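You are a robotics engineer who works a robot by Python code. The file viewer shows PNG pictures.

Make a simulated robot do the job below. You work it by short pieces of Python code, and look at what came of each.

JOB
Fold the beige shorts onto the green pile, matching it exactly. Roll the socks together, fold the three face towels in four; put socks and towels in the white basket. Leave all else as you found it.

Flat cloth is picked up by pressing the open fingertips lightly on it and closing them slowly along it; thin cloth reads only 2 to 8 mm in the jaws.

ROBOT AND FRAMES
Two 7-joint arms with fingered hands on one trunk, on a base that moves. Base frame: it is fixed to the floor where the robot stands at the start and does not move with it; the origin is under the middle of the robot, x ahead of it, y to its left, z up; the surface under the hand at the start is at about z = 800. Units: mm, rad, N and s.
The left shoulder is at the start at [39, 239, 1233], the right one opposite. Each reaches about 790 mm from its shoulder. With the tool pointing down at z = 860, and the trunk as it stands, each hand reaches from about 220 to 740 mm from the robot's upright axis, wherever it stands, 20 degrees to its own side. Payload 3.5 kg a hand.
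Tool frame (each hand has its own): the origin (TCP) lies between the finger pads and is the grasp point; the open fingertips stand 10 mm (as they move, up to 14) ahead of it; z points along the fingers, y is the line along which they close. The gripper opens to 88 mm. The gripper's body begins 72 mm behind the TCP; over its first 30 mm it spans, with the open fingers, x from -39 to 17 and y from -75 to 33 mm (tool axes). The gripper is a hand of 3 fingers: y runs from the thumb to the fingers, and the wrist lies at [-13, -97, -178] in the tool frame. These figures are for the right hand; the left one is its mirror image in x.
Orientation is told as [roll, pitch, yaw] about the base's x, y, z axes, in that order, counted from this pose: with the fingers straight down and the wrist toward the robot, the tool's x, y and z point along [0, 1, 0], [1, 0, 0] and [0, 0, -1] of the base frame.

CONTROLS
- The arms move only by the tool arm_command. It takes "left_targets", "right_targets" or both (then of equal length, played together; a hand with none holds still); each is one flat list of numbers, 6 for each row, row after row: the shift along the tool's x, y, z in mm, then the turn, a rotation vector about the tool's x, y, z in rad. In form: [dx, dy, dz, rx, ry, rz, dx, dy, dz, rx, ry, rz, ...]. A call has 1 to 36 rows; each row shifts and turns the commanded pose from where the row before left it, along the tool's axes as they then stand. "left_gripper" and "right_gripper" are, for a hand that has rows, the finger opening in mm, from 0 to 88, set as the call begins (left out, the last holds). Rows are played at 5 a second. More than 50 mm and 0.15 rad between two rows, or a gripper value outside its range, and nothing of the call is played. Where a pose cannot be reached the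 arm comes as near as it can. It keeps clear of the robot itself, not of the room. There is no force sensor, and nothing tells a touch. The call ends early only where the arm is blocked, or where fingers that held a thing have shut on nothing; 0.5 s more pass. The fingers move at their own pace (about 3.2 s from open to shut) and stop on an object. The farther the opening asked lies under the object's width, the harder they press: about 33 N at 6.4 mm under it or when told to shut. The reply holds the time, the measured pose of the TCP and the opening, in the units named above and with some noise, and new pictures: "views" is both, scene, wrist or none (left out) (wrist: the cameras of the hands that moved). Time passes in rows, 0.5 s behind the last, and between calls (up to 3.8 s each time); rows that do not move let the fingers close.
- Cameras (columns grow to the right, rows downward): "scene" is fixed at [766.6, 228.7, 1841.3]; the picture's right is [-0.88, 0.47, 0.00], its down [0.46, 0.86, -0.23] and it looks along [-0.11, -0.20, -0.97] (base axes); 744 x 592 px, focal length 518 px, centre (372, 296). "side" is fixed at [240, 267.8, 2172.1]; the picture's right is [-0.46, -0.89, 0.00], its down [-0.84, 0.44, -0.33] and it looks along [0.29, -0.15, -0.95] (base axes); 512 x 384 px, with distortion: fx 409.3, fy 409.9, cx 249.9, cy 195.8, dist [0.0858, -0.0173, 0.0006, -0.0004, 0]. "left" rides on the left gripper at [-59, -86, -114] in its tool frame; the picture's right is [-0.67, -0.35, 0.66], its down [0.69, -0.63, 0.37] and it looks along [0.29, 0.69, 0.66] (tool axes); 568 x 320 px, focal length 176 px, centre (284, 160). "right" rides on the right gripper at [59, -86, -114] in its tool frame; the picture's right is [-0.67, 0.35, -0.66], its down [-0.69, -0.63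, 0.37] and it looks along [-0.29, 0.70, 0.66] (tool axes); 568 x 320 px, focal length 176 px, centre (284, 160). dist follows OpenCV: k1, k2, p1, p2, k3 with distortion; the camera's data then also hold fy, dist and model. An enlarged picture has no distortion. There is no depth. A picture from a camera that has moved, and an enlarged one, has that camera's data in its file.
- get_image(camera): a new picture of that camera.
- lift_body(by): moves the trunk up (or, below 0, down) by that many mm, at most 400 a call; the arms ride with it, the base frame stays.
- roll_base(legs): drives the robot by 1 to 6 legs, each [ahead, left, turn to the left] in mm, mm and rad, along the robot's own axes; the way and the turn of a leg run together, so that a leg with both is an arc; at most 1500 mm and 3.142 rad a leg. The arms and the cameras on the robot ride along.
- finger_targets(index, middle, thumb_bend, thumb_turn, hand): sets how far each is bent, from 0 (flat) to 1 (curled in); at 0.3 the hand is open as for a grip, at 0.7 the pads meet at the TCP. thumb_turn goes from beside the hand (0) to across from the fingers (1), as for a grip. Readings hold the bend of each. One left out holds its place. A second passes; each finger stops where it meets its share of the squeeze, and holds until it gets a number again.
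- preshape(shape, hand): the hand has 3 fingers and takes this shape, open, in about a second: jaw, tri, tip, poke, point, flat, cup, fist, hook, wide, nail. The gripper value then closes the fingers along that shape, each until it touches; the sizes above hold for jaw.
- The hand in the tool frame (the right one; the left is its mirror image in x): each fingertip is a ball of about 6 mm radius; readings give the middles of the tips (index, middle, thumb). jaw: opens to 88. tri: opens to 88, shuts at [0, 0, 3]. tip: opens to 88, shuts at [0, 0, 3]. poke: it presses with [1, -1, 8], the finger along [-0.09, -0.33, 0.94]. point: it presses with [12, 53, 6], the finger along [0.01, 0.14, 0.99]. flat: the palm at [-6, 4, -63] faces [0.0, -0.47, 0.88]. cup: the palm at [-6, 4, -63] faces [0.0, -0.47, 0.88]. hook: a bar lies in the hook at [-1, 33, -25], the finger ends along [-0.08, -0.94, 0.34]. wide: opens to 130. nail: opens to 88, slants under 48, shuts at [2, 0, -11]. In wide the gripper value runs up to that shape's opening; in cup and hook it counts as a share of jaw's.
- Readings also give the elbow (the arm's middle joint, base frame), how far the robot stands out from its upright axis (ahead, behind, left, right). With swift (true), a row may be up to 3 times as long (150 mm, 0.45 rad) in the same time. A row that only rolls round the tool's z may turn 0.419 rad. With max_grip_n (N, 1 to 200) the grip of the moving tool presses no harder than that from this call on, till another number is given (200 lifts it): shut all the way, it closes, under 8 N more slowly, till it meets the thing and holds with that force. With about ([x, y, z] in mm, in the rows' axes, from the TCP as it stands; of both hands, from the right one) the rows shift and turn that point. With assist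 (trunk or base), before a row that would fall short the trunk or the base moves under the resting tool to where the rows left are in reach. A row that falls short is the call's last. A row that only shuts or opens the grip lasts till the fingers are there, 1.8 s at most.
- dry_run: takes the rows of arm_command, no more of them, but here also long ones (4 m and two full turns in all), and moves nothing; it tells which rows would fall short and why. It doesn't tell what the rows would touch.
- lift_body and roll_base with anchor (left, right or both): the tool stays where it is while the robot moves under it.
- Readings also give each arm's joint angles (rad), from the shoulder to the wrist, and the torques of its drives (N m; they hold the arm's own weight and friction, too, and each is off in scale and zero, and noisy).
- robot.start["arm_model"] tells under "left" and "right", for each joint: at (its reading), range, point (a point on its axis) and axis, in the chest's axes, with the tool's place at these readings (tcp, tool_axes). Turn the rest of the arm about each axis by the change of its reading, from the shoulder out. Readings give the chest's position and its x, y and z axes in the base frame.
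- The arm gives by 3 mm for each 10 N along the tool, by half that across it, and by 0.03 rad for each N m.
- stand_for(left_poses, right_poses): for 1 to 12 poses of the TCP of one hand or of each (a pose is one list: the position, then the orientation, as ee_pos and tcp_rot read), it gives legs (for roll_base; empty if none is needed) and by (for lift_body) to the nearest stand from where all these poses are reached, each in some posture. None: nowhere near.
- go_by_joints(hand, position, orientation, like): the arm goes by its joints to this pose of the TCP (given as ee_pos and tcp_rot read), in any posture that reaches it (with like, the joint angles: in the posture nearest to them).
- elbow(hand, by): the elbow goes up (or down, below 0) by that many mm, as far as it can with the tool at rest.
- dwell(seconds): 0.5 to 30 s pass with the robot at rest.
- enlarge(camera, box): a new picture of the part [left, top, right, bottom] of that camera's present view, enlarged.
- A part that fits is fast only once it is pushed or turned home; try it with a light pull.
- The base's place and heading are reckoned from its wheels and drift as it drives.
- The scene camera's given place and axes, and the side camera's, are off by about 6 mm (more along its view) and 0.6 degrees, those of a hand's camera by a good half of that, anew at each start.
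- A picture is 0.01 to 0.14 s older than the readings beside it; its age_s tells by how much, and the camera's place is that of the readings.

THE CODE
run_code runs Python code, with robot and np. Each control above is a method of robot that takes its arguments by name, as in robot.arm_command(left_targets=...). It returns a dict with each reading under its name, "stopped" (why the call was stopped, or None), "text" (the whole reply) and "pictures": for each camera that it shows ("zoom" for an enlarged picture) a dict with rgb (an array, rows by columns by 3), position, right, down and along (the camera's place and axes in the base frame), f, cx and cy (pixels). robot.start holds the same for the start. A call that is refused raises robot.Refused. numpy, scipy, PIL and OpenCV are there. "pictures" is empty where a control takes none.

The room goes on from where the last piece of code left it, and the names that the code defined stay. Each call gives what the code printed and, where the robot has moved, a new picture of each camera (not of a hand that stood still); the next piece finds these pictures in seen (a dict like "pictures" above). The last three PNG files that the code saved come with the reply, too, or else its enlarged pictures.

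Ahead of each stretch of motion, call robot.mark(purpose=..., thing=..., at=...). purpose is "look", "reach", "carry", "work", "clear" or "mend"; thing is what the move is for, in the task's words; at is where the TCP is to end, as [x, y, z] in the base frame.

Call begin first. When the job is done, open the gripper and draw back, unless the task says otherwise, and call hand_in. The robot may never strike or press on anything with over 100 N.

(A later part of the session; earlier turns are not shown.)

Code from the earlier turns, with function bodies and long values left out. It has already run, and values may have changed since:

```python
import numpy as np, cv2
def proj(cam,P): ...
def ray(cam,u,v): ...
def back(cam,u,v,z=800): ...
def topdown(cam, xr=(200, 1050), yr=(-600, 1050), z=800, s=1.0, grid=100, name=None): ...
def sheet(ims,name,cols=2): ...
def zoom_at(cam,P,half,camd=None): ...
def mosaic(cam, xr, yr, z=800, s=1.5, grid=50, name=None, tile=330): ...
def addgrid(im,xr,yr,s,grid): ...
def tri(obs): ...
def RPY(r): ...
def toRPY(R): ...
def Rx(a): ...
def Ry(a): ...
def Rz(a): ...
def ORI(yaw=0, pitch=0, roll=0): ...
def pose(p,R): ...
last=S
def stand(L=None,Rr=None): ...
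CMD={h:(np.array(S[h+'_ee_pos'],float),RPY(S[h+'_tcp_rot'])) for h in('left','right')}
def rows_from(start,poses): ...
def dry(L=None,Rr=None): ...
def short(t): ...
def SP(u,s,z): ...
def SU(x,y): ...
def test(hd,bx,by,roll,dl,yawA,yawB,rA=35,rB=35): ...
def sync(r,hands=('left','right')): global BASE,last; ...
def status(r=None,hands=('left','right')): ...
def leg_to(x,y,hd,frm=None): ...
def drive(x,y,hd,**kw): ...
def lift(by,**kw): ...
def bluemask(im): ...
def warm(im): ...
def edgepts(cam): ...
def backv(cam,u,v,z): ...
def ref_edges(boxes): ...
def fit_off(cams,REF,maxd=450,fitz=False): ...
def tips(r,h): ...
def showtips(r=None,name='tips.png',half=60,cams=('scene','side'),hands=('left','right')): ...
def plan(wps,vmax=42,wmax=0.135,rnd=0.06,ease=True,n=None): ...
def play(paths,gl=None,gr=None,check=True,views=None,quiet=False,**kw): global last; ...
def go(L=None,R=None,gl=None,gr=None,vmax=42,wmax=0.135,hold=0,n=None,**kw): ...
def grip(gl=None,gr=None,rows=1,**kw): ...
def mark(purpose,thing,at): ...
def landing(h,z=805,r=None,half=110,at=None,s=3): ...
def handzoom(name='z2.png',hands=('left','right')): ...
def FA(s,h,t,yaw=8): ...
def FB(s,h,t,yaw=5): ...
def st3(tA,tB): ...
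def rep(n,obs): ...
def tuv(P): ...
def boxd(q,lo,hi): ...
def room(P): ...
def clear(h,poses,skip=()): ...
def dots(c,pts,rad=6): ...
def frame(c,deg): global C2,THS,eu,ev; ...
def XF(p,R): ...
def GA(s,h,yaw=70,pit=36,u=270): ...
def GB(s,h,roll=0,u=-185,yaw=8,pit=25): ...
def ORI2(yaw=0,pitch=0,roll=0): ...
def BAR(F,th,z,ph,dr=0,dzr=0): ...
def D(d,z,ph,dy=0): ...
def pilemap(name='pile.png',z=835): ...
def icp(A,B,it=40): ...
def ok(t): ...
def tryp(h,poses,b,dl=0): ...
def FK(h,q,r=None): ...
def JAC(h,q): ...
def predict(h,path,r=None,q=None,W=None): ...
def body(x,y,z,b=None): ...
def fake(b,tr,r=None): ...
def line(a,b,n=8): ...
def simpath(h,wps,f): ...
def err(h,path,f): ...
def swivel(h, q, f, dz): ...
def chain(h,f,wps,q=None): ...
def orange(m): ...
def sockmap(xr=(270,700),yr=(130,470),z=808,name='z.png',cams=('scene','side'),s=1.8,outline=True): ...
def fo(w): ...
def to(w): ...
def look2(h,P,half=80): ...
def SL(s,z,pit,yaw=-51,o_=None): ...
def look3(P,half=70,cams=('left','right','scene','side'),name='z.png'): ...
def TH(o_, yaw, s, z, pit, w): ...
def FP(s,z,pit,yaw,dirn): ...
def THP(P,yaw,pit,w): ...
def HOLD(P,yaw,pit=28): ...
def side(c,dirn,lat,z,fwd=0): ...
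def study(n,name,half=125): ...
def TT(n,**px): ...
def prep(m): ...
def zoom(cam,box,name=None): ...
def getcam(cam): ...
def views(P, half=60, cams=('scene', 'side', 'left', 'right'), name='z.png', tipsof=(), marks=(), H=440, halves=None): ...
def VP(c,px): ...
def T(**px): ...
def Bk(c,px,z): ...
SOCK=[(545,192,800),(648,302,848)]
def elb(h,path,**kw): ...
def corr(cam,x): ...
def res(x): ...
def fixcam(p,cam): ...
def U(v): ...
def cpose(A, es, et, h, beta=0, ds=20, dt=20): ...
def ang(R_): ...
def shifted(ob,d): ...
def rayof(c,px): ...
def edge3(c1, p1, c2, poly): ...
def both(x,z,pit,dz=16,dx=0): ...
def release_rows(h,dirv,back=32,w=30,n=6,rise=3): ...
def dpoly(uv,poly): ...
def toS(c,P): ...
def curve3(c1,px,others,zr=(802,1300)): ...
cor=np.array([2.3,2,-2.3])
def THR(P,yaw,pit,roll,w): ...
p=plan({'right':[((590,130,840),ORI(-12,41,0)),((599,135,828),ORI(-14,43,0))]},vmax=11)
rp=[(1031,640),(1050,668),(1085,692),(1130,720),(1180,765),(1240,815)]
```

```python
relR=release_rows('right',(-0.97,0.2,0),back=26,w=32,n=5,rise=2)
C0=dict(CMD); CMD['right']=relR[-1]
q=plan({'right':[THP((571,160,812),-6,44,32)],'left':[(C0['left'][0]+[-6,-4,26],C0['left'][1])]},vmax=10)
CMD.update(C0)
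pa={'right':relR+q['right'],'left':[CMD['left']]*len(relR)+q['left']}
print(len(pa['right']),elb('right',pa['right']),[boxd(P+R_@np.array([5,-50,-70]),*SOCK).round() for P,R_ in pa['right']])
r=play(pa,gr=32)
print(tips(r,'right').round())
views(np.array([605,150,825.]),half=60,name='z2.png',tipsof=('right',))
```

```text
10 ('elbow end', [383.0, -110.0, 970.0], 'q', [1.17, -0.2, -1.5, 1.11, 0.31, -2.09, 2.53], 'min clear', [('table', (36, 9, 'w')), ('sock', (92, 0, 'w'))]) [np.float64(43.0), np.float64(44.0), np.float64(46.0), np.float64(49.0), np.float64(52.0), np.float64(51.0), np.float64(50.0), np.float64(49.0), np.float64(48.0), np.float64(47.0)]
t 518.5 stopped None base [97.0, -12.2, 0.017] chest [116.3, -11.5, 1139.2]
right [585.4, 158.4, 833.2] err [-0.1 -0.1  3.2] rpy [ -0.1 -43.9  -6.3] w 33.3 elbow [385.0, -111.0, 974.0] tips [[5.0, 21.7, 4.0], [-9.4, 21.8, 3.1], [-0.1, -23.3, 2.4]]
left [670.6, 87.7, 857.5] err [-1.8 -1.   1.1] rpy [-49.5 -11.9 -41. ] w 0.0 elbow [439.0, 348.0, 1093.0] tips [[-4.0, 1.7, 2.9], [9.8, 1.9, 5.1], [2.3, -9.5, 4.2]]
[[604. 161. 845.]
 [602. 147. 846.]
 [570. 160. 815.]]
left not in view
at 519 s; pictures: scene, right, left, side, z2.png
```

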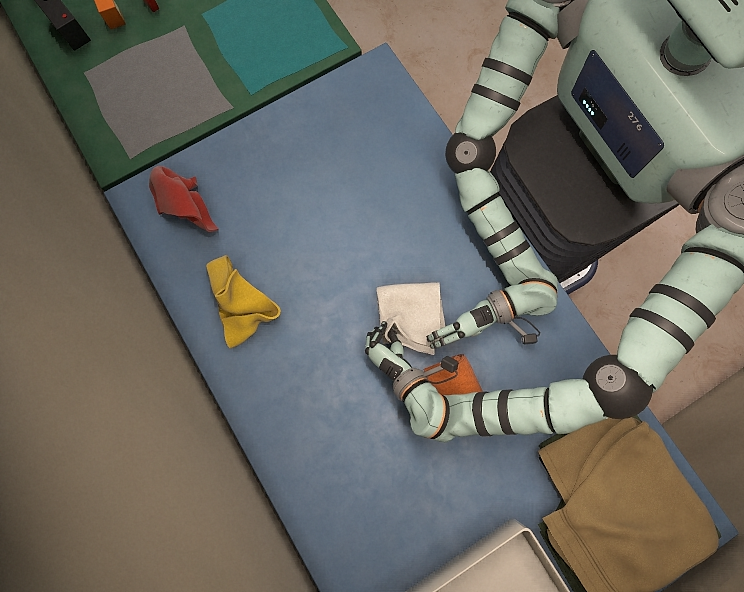

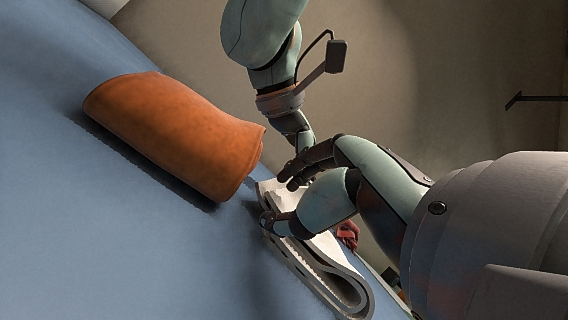

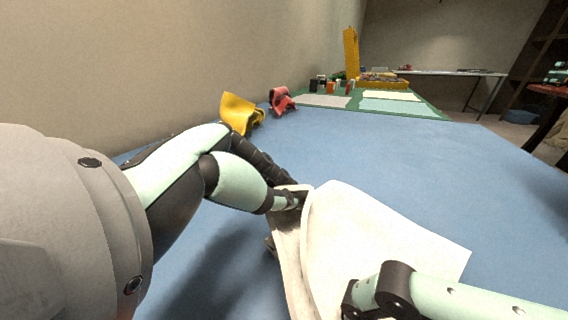

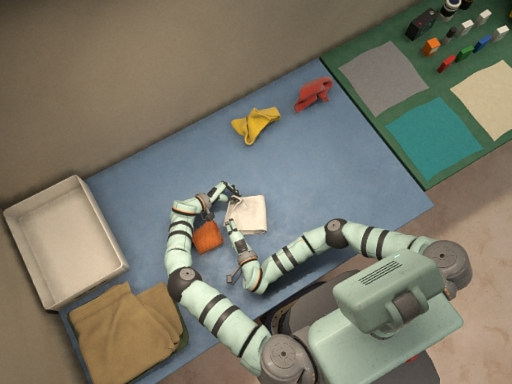

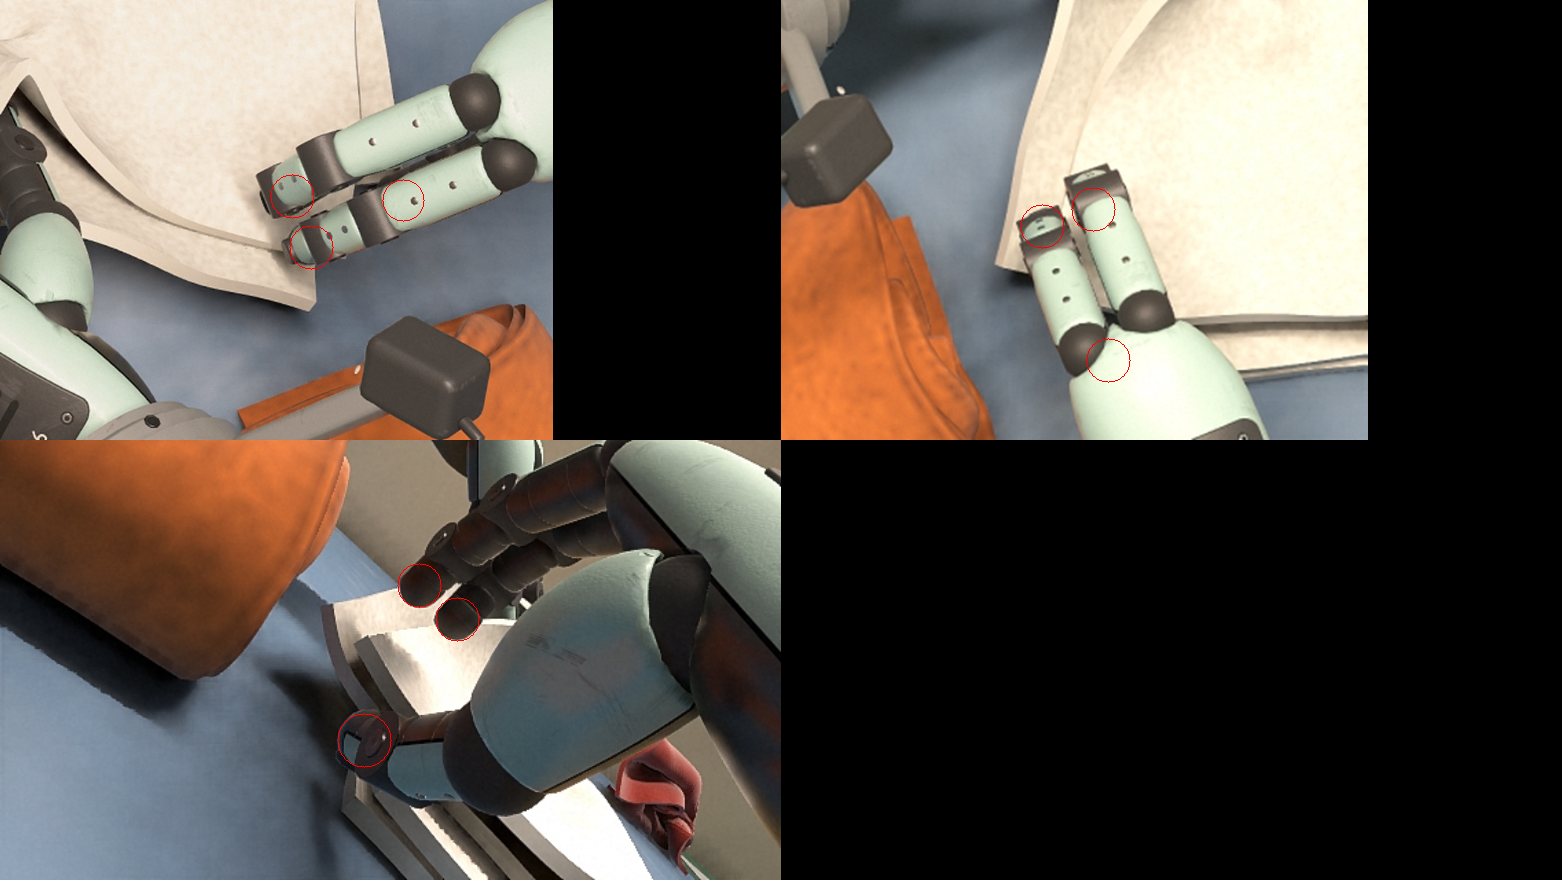

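```python
print('inner corner',T(scene=(313,306),side=(998,266),right=(327,606)))
inn=[(327,610),(331,645),(345,678),(375,712),(420,770),(470,830)]
print('inner near edge',edge3('side',(1025,272),'right',inn),edge3('scene',(316,275),'right',inn))
print('outer end',edge3('scene',(280,250),'side',[(1070,175),(1066,210),(1062,260)]),edge3('scene',(200,226),'side',[(1100,80),(1080,135),(1070,175),(1066,210)]))
o,d=rayof('right',(360,641)); print([ (o+d*(z-o[2])/d[2]).round() for z in (818,821,824,827)])
print('near edge',Bk('side',(1190,319),820),Bk('side',(1300,318),822),Bk('scene',(360,120),820),'lower',Bk('right',(345,812),802))
```

```text
inner corner (array([607.1, 174.6, 823.7]), [1.3, 1.4, 0.5])
inner near edge (array([602. , 169.2, 819.4]), 0.0) (array([602.4, 166.8, 817.9]), 0.1)
outer end (array([606.7, 155.6, 812.6]), 0.1) (array([625.4, 140.8, 829.8]), 0.0)
[array([630., 150., 818.]), array([616., 156., 821.]), array([603., 163., 824.]), array([589., 169., 827.])]
near edge [569.4 135.4 820. ] [555.3 109.  822. ] [570.6 135.3 820. ] lower [566.  153.2 802. ]
at 519 s; pictures: none, as the robot has not moved
```

```python
corR=np.array([0.2,0,-3.0])
Ta=np.array([578,157,808.5]); Tb=np.array([599,142.5,808.])
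p=plan({'right':[THP(Ta+corR,-18,44,32),THP(Tb+corR,-22,44,32)]},vmax=9)
print(elb('right',p['right']),[boxd(P+R_@np.array([5,-50,-70]),*SOCK).round() for P,R_ in p['right']])
r=play(p)
print(tips(r,'right').round())
views(np.array([602,145,822.]),half=50,name='z2.png',tipsof=('right',))
```

```text
('elbow end', [359.0, -60.0, 989.0], 'q', [1.24, -0.38, -1.46, 0.68, 0.47, -2.13, 2.67], 'min clear', [('table', (29, 6, 'w')), ('sock', (67, 6, 'w'))]) [np.float64(46.0), np.float64(40.0), np.float64(32.0), np.float64(26.0), np.float64(22.0), np.float64(21.0), np.float64(21.0)]
Traceback (most recent call last):
  File "code223", line 5, in <module>
    r=play(p)
  File "code16", line 30, in play
    if 'every row is in reach' not in t: raise RuntimeError(t)
                                         ^^^^^^^^^^^^^^^^^^^^^
RuntimeError: right hand would fall short: row 3, 4, 5, 6 (row 3: the arm would meet the robot's body; short by 7.0 mm and 0.087 rad; the last pose is in reach with the trunk moved by -50.0 mm; with assist the robot looks for a place from which the rows are in reach)
right fingertips at the last pose, as now bent (base frame): [[632.0, 135.0, 838.0], [626.0, 122.0, 839.0], [599.0, 143.0, 809.0]]
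at 519 s; pictures: scene, side
```

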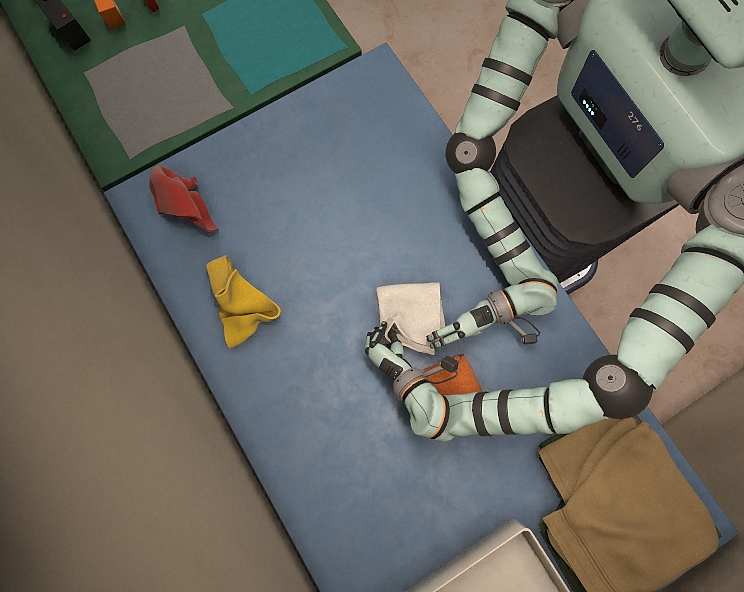

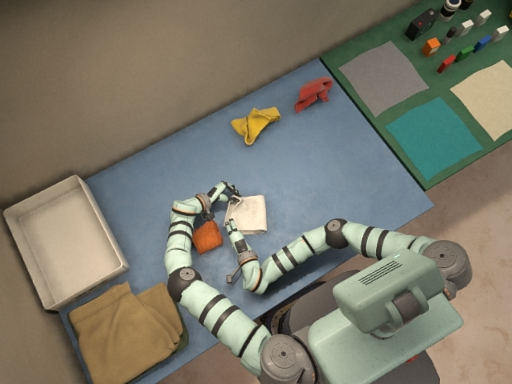

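```python
Ta=np.array([581,157,809.]); Tb=np.array([600,143,808.])
p=plan({'right':[THP(Ta+corR,-8,42,32),THP(Tb+corR,-11,42,32)]},vmax=9)
print(elb('right',p['right']))
r=play(p)
print(tips(r,'right').round())
views(np.array([602,145,822.]),half=50,name='z2.png',tipsof=('right',))
```

```text
('elbow end', [390.0, -106.0, 980.0], 'q', [1.22, -0.2, -1.48, 1.0, 0.39, -2.05, 2.55], 'min clear', [('table', (35, 5, 'w')), ('sock', (75, 5, 'w'))])
t 520.2 stopped None base [97.0, -12.2, 0.017] chest [116.4, -11.3, 1138.6]
right [615.0, 139.9, 825.7] err [-0.1 -0.2  3.2] rpy [  0.4 -42.  -11.1] w 30.6 elbow [391.0, -111.0, 981.0] tips [[5.0, 21.7, 4.0], [-9.4, 21.8, 3.1], [-0.1, -23.3, 3.1]]
[[634. 141. 837.]
 [631. 127. 838.]
 [600. 143. 808.]]
at 520 s; pictures: scene, right, side, z2.png
```

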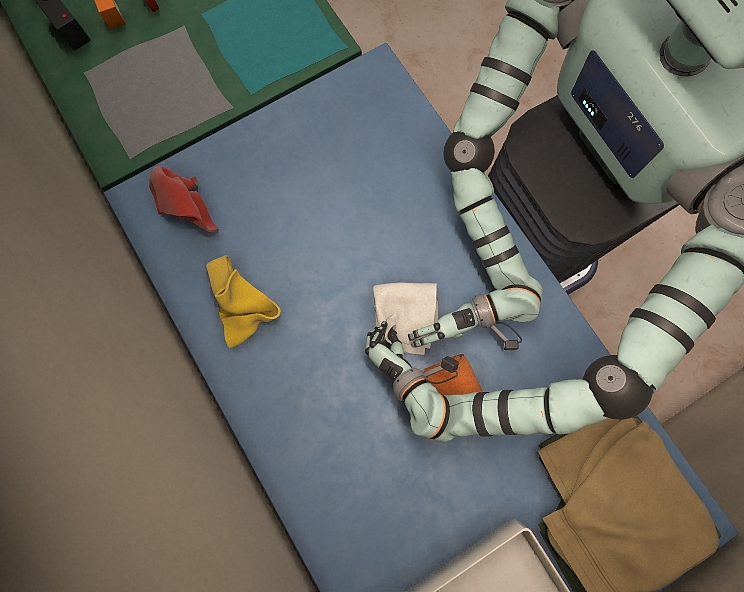

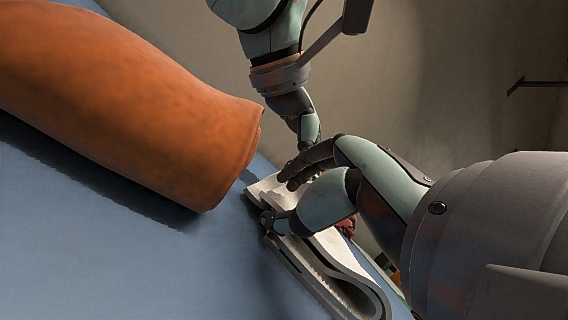

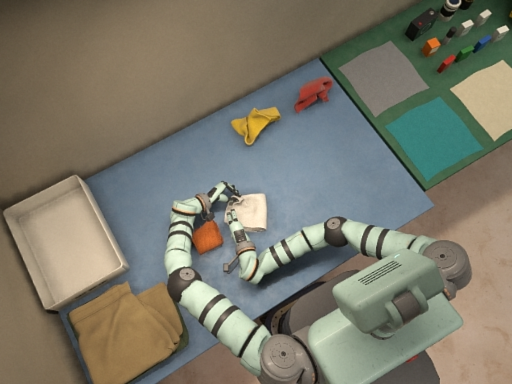

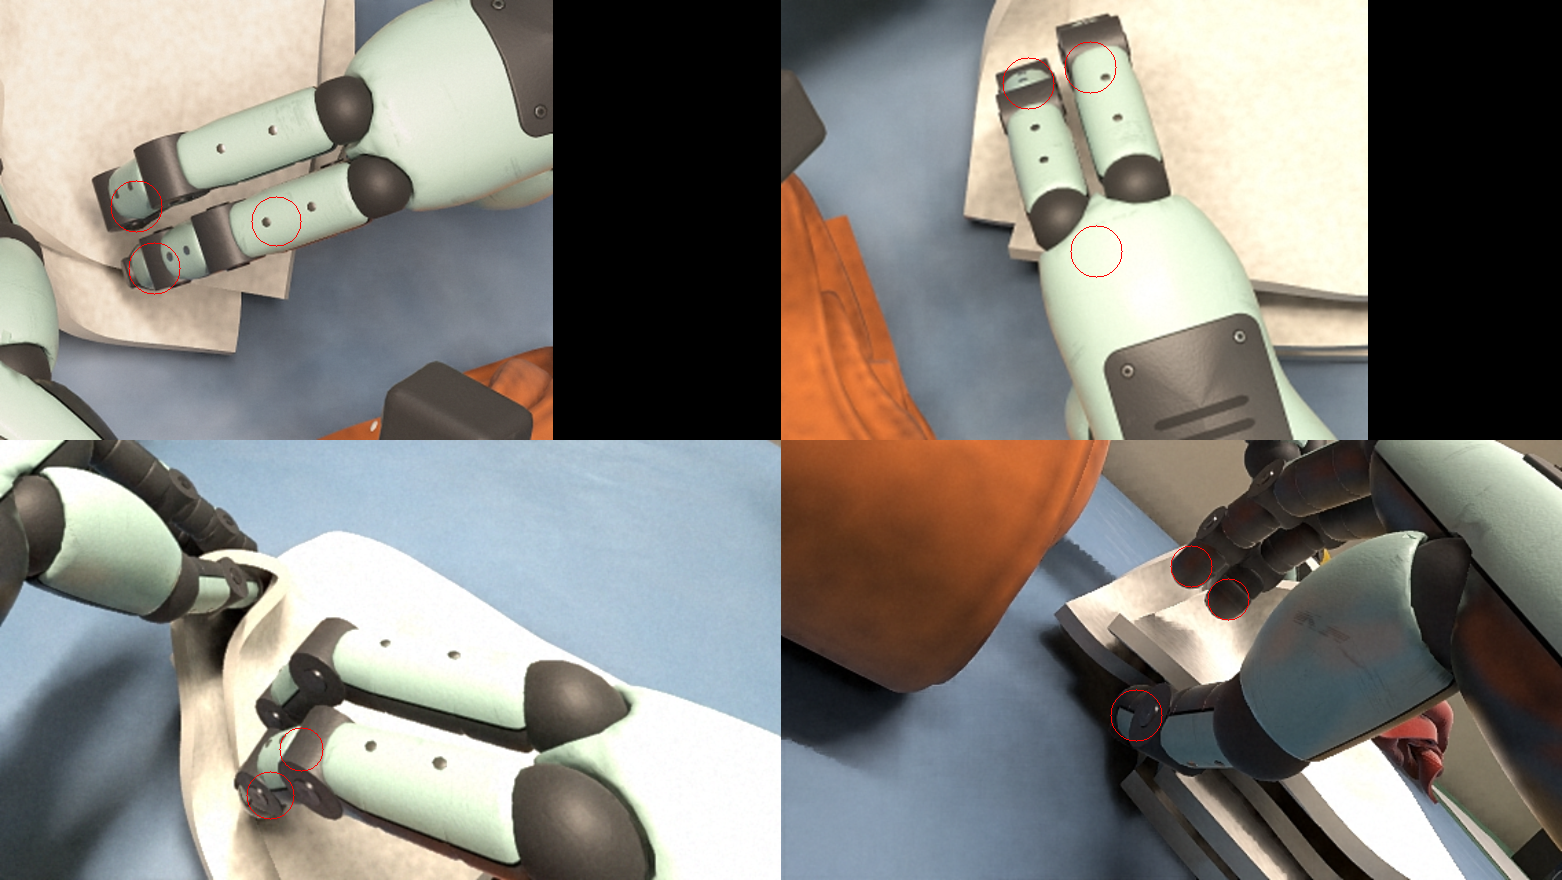

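```python
print('inner',T(scene=(235,351),side=(966,217),right=(1060,612)),'outer',T(scene=(287,297),side=(1011,257),right=(1112,622)))
Tc=np.array([609,138,815.])
rows=[THP(np.array(t)+corR,-9,43,w) for t,w in [((602,141,812),30),((606,139,814),26),(Tc,20),(Tc,14),(Tc+[0,0,1],9),(Tc+[0,0,2],7),(Tc+[0,0,3],7),(Tc+[0,0,3],7)]]
r=play({'right':rows},gr=0,max_grip_n=15)
print(tips(r,'right').round())
views(np.array([612,145,828.]),half=55,name='z2.png',tipsof=('right',))
```

```text
inner (array([622.2, 164.8, 808. ]), [1.2, 1.4, 0.5]) outer (array([606.8, 160.7, 818.4]), [1.6, 1.9, 0.7])
t 522.2 stopped None base [97.0, -12.2, 0.017] chest [116.5, -11.5, 1138.6]
right [615.5, 137.1, 827.4] err [0.6 0.  3.2] rpy [ -0.1 -42.9  -9.3] w 0.0 elbow [395.0, -119.0, 980.0] tips [[5.7, 2.8, 4.1], [-8.5, 5.1, 4.1], [0.1, -8.2, 3.9]]
[[621. 142. 826.]
 [621. 128. 828.]
 [612. 138. 819.]]
at 522 s; pictures: scene, right, side, z2.png
```

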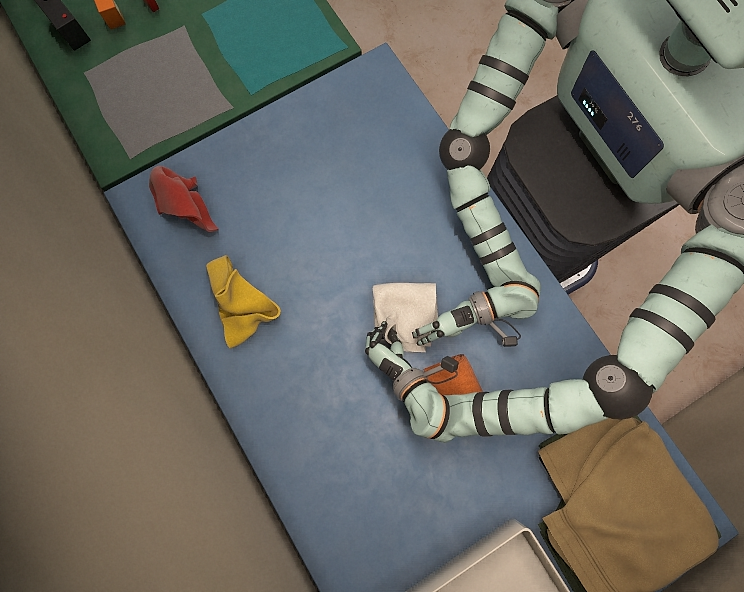

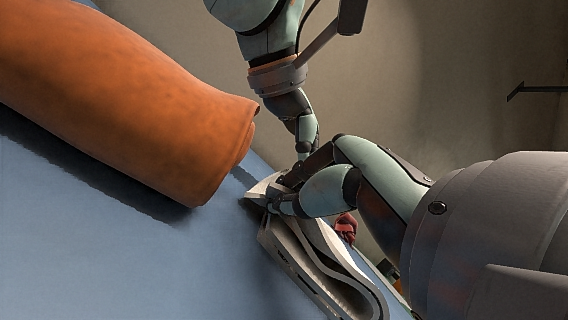

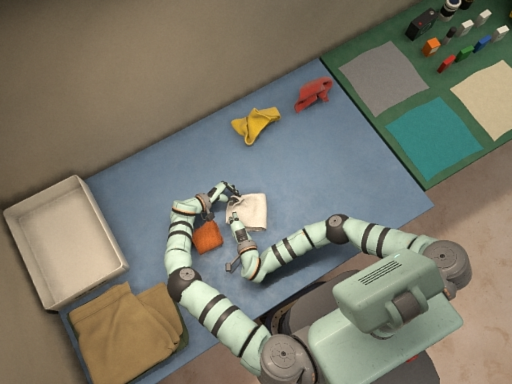

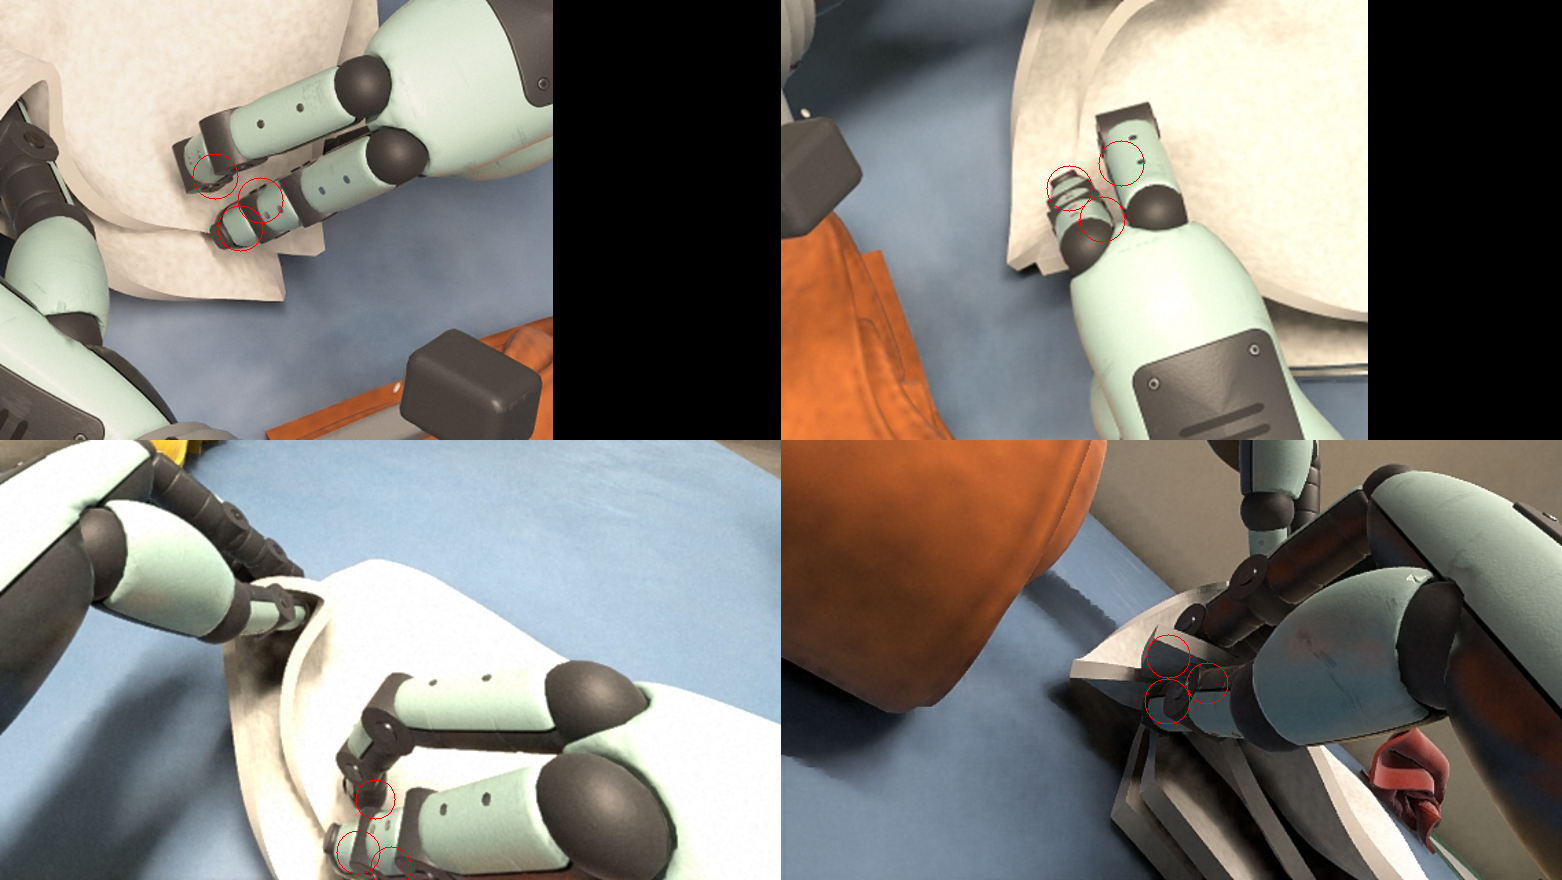

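```python
print('lower',Bk('right',(1113,820),802),tips(last,'left').round())
Lw=[THR(np.array([663,80,858])+cor,-52,16,-44,9),THR(np.array([664,66,866])+cor,-45,12,-38,10)]
Rw=[((596,130,846),ORI(-8,42,4)),((566,120,862),ORI(-6,40,10))]
p=plan({'left':Lw,'right':Rw},vmax=9)
print(len(p['left']),elb('left',p['left']),elb('right',p['right']),sep='\n')
mark('work','white face towel',Rw[-1][0])
r=play(p,gl=10)
views(np.array([610,90,850.]),half=80,name='z2.png')
```

```text
lower [580.4 146.9 802. ] [[668.  83. 859.]
 [675.  87. 847.]
 [663.  92. 851.]]
9
('elbow end', [445.0, 353.0, 1130.0], 'q', [1.55, 0.82, -1.84, 1.22, -0.06, 0.62, 1.99], 'min clear', [('sock', (43, 0, 'w')), ('table', (86, 0, 'w'))])
('elbow end', [402.0, -171.0, 955.0], 'q', [1.1, 0.01, -1.41, 1.53, 0.37, -2.26, 2.63], 'min clear', [('table', (35, 0, 'w')), ('sock', (81, 0, 'w'))])
t 524.6 stopped None base [97.0, -12.2, 0.017] chest [116.4, -11.7, 1138.9]
left [673.2, 62.3, 868.3] err [-3.3 -0.1  0.5] rpy [-38.9  -9.4 -37.4] w 11.6 elbow [441.0, 356.0, 1134.0] tips [[-5.6, 11.1, 2.8], [8.3, 11.4, 2.5], [0.2, -18.4, 4.1]]
right [568.1, 118.3, 865.4] err [ 2.1 -1.7  3.4] rpy [ 12.6 -39.7 -14.3] w 0.0 elbow [401.0, -173.0, 955.0] tips [[6.6, 3.1, 3.5], [-7.7, 6.4, 5.5], [0.0, -8.8, 3.8]]
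at 525 s; pictures: scene, right, left, side, z2.png
```

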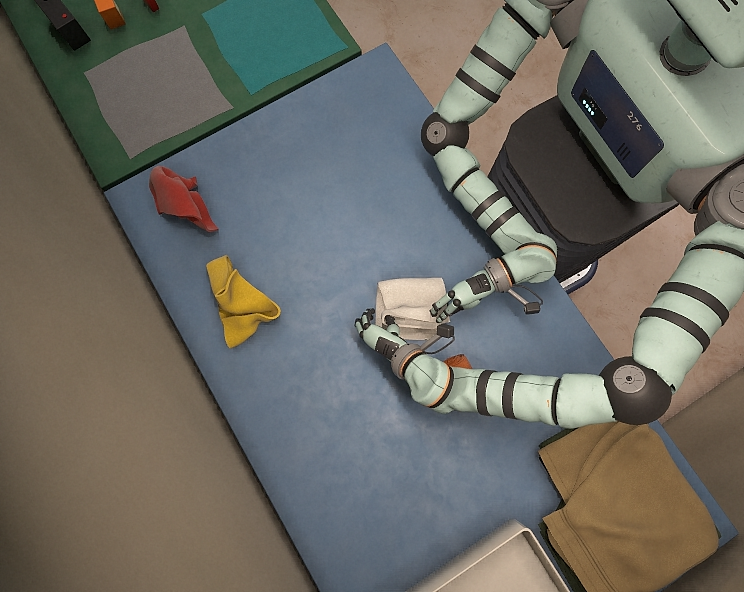

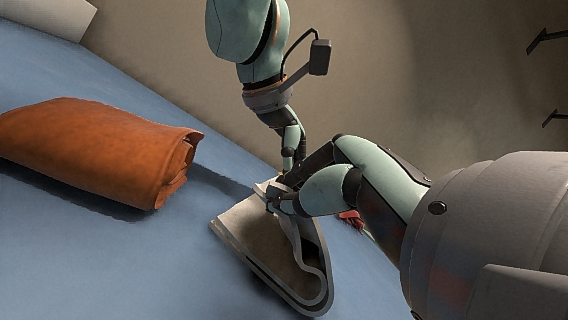

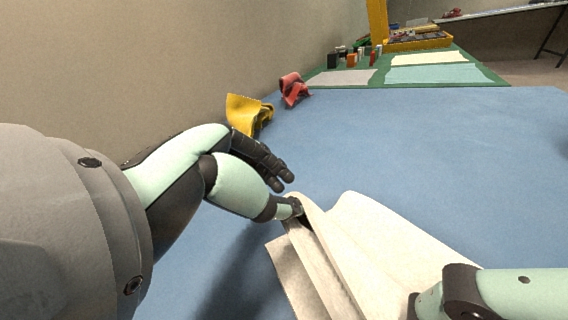

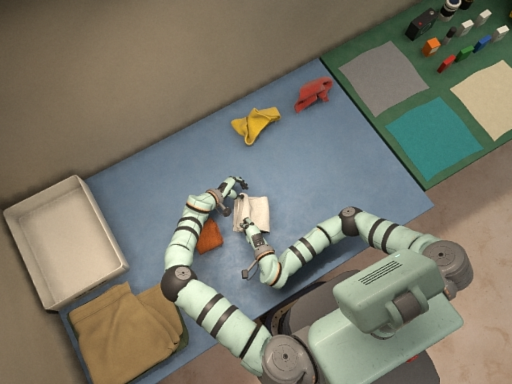

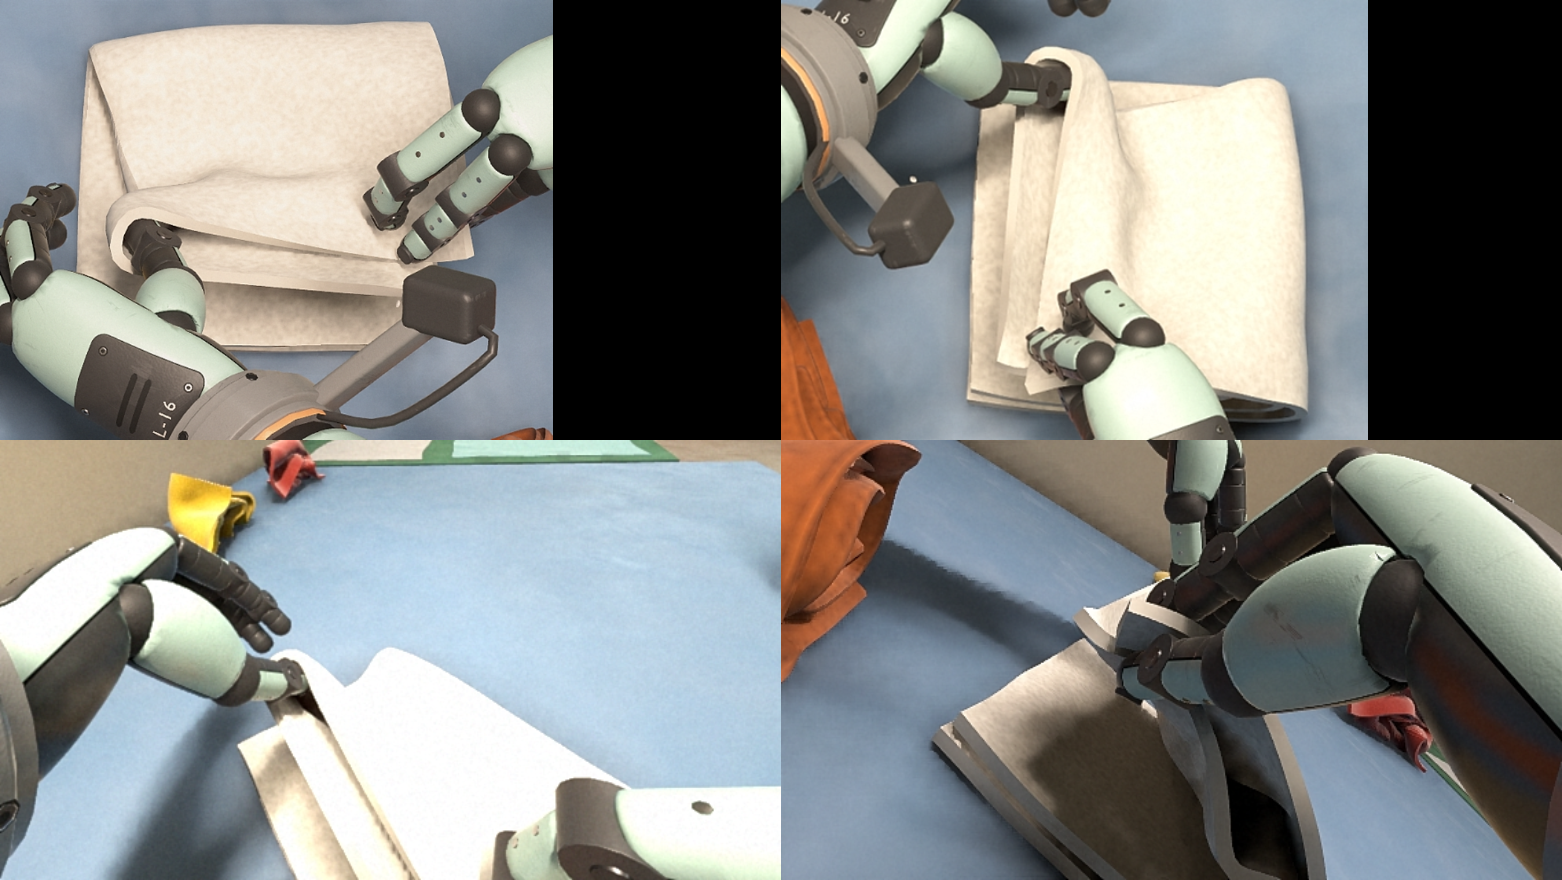

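```python
print('NL',T(side=(967,403),right=(932,745)),Bk('right',(932,745),802),'FL',Bk('left',(238,745),808),Bk('side',(981,108),808))
print('K',T(scene=(90,47),side=(1280,82)),'NR',T(scene=(430,24),side=(1306,412)))
print('inner',T(side=(998,361),right=(1078,612)),'outer',T(side=(1028,392),right=(1131,600),scene=(472,255)))
print(tips(last,'left').round(),tips(last,'right').round())
```

```text
NL (array([580.1, 151.7, 802.5]), [1.0, 1.0]) [580.7 150.5 802. ] FL [695.5  90.6 808. ] [678.7  96.9 808. ]
K (array([634.5,  -8.1, 812.6]), [1.0, 1.0]) NR (array([516.1,  46.1, 819.6]), [0.0, 0.0])
inner (array([575.2, 141. , 859.7]), [0.5, 0.5]) outer (array([558.1, 137.3, 874.3]), [1.5, 0.9, 1.4])
[[678.  51. 871.]
 [686.  59. 863.]
 [658.  71. 862.]] [[573. 124. 866.]
 [576. 110. 864.]
 [564. 120. 857.]]
at 525 s; pictures: none, as the robot has not moved
```

```python
Lw=[THR(np.array([671,82,845])+cor,-50,14,-42,10),THR(np.array([674,86,824])+cor,-54,16,-44,10)]
Rw=[((578,126,848),ORI(-7,41,5)),((582,128,825),ORI(-8,42,0))]
p=plan({'left':Lw,'right':Rw},vmax=11)
print(len(p['left']),elb('left',p['left']),elb('right',p['right']),sep='\n')
r=play(p)
views(np.array([610,85,825.]),half=85,name='z2.png')
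```

```text
7
('elbow end', [449.0, 314.0, 1067.0], 'q', [1.39, 0.62, -1.79, 0.74, -0.15, 1.12, 1.75], 'min clear', [('sock', (30, 6, 'w')), ('table', (66, 6, 'w'))])
('elbow end', [393.0, -137.0, 962.0], 'q', [1.14, -0.1, -1.49, 1.25, 0.39, -2.19, 2.57], 'min clear', [('table', (37, 6, 'w')), ('sock', (113, 6, 'w'))])
t 526.5 stopped None base [97.0, -12.2, 0.017] chest [116.3, -11.8, 1139.2]
left [683.7, 81.0, 826.2] err [-2.3 -0.7  0.2] rpy [-45.2 -11.3 -42.7] w 10.2 elbow [446.0, 319.0, 1072.0] tips [[-5.6, 11.1, 2.8], [8.3, 11.4, 2.5], [-0.1, -8.8, 2.1]]
right [583.3, 126.8, 827.9] err [ 1.3 -1.2  2.9] rpy [  0.1 -42.1  -8.5] w 0.0 elbow [392.0, -139.0, 963.0] tips [[6.6, 3.1, 3.5], [-7.7, 6.4, 5.5], [0.0, -8.8, 3.8]]
at 526 s; pictures: scene, right, left, side, z2.png
```

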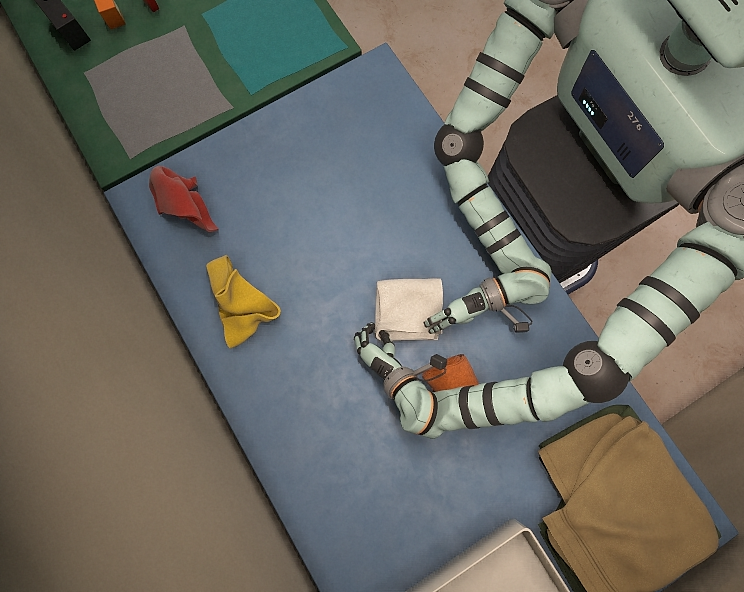

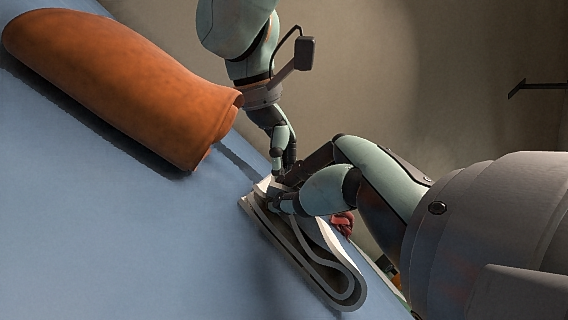

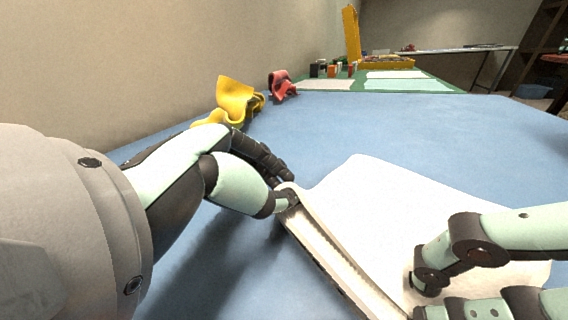

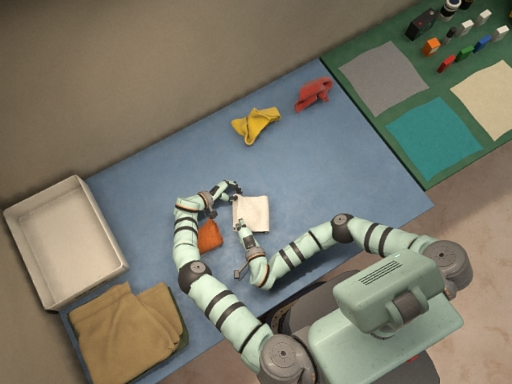

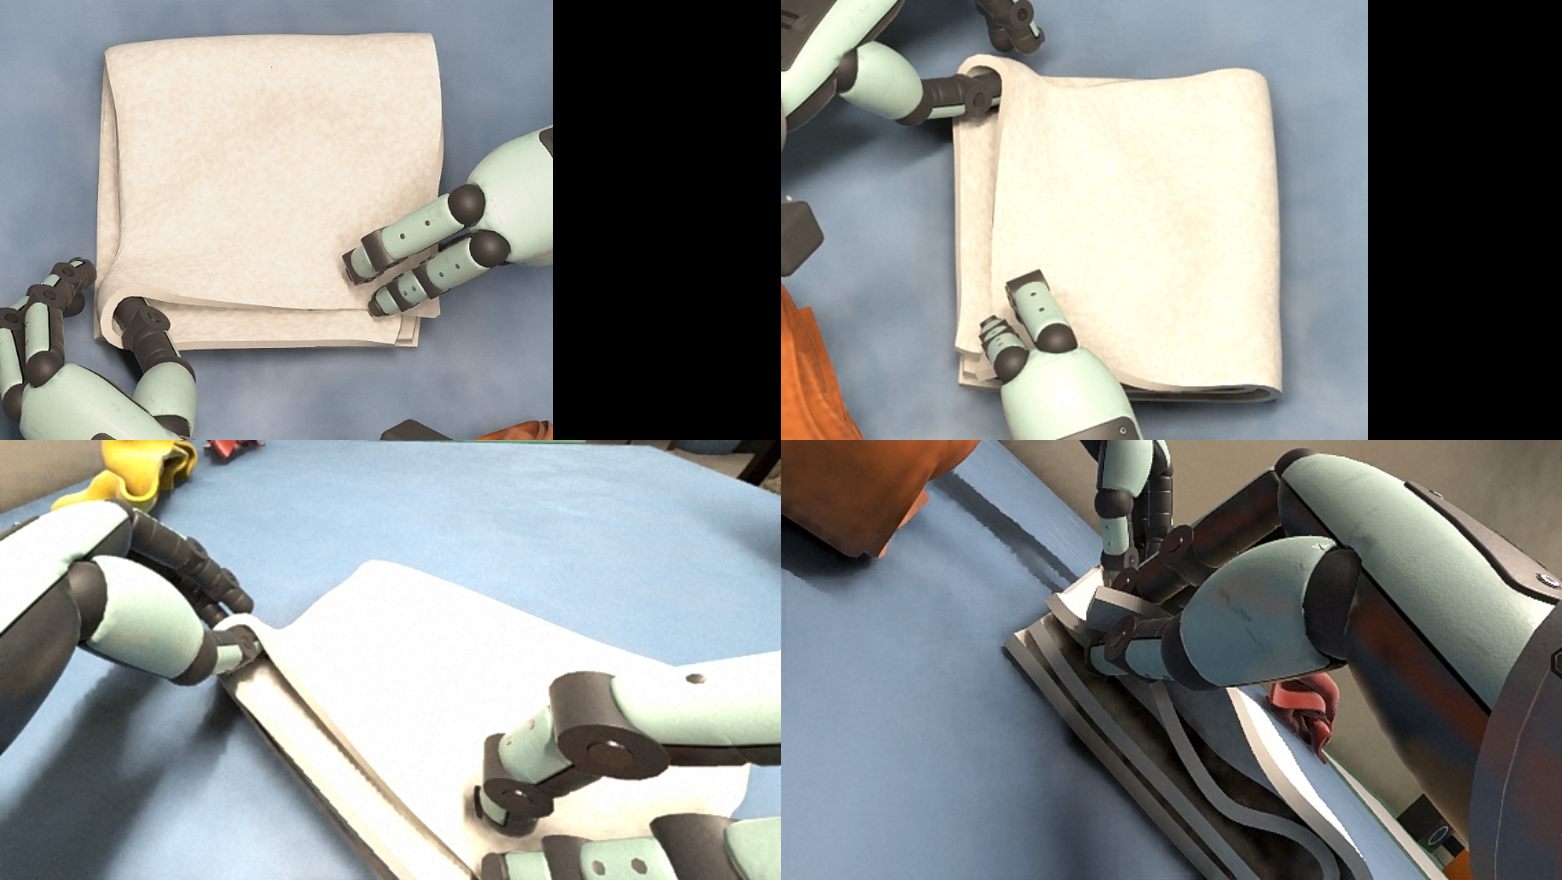

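```python
relR=release_rows('right',(-0.97,0.22,0),back=28,w=34,n=5,rise=3)
C0=dict(CMD); CMD['right']=relR[-1]
PL,RL=C0['left']; v_=np.array([0.45,0.89,0])
q=plan({'right':[((548,120,858),ORI(-5,40,0)),((545,20,905),ORI(5,36,0)),((560,-150,930),ORI(10,35,0))],'left':[(PL+v_*22+[-3,0,4],RL),(PL+v_*42+[-3,0,22],RL),((680,150,930),ORI(-35,22,-20))]},vmax=[12,30,42])
CMD.update(C0)
pa={'right':relR+q['right'],'left':[CMD['left']]*len(relR)+q['left']}
print(len(pa['right']),elb('right',pa['right']),elb('left',pa['left']),sep='\n')
mark('clear','white face towel',(560,-150,930))
r=play(pa,gr=34)
sockmap((490,730),(-40,200),z=815,outline=False,s=2.4)
views(np.array([890,-100,845.]),half=110,name='z2.png')
```

```text
18
('elbow end', [382.0, -467.0, 1109.0], 'q', [1.23, 1.17, -1.54, 2.48, 0.31, -1.69, 2.31], 'min clear', [('table', (39, 0, 'w')), ('sock', (116, 0, 'w'))])
('elbow end', [382.0, 439.0, 1182.0], 'q', [1.59, 1.21, -1.77, 1.71, 0.04, 0.05, 1.99], 'min clear', [('sock', (30, 4, 'w')), ('table', (66, 0, 'w'))])
t 531.2 stopped None base [97.0, -12.2, 0.017] chest [116.3, -12.9, 1138.1]
right [559.8, -150.4, 932.3] err [-0.2 -0.4  2.3] rpy [  0.  -35.1   9.9] w 35.4 elbow [381.0, -469.0, 1108.0] tips [[4.9, 23.5, 2.2], [-9.4, 22.8, 2.5], [-0.2, -24.0, 1.4]]
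left [677.9, 148.9, 930.8] err [-2.1 -1.1  0.8] rpy [-21.5 -20.8 -26.8] w 11.9 elbow [377.0, 440.0, 1184.0] tips [[-5.6, 11.1, 2.8], [8.3, 11.4, 2.5], [0.4, -12.3, 1.9]]
at 531 s; pictures: scene, right, left, side, z.png, z2.png
```

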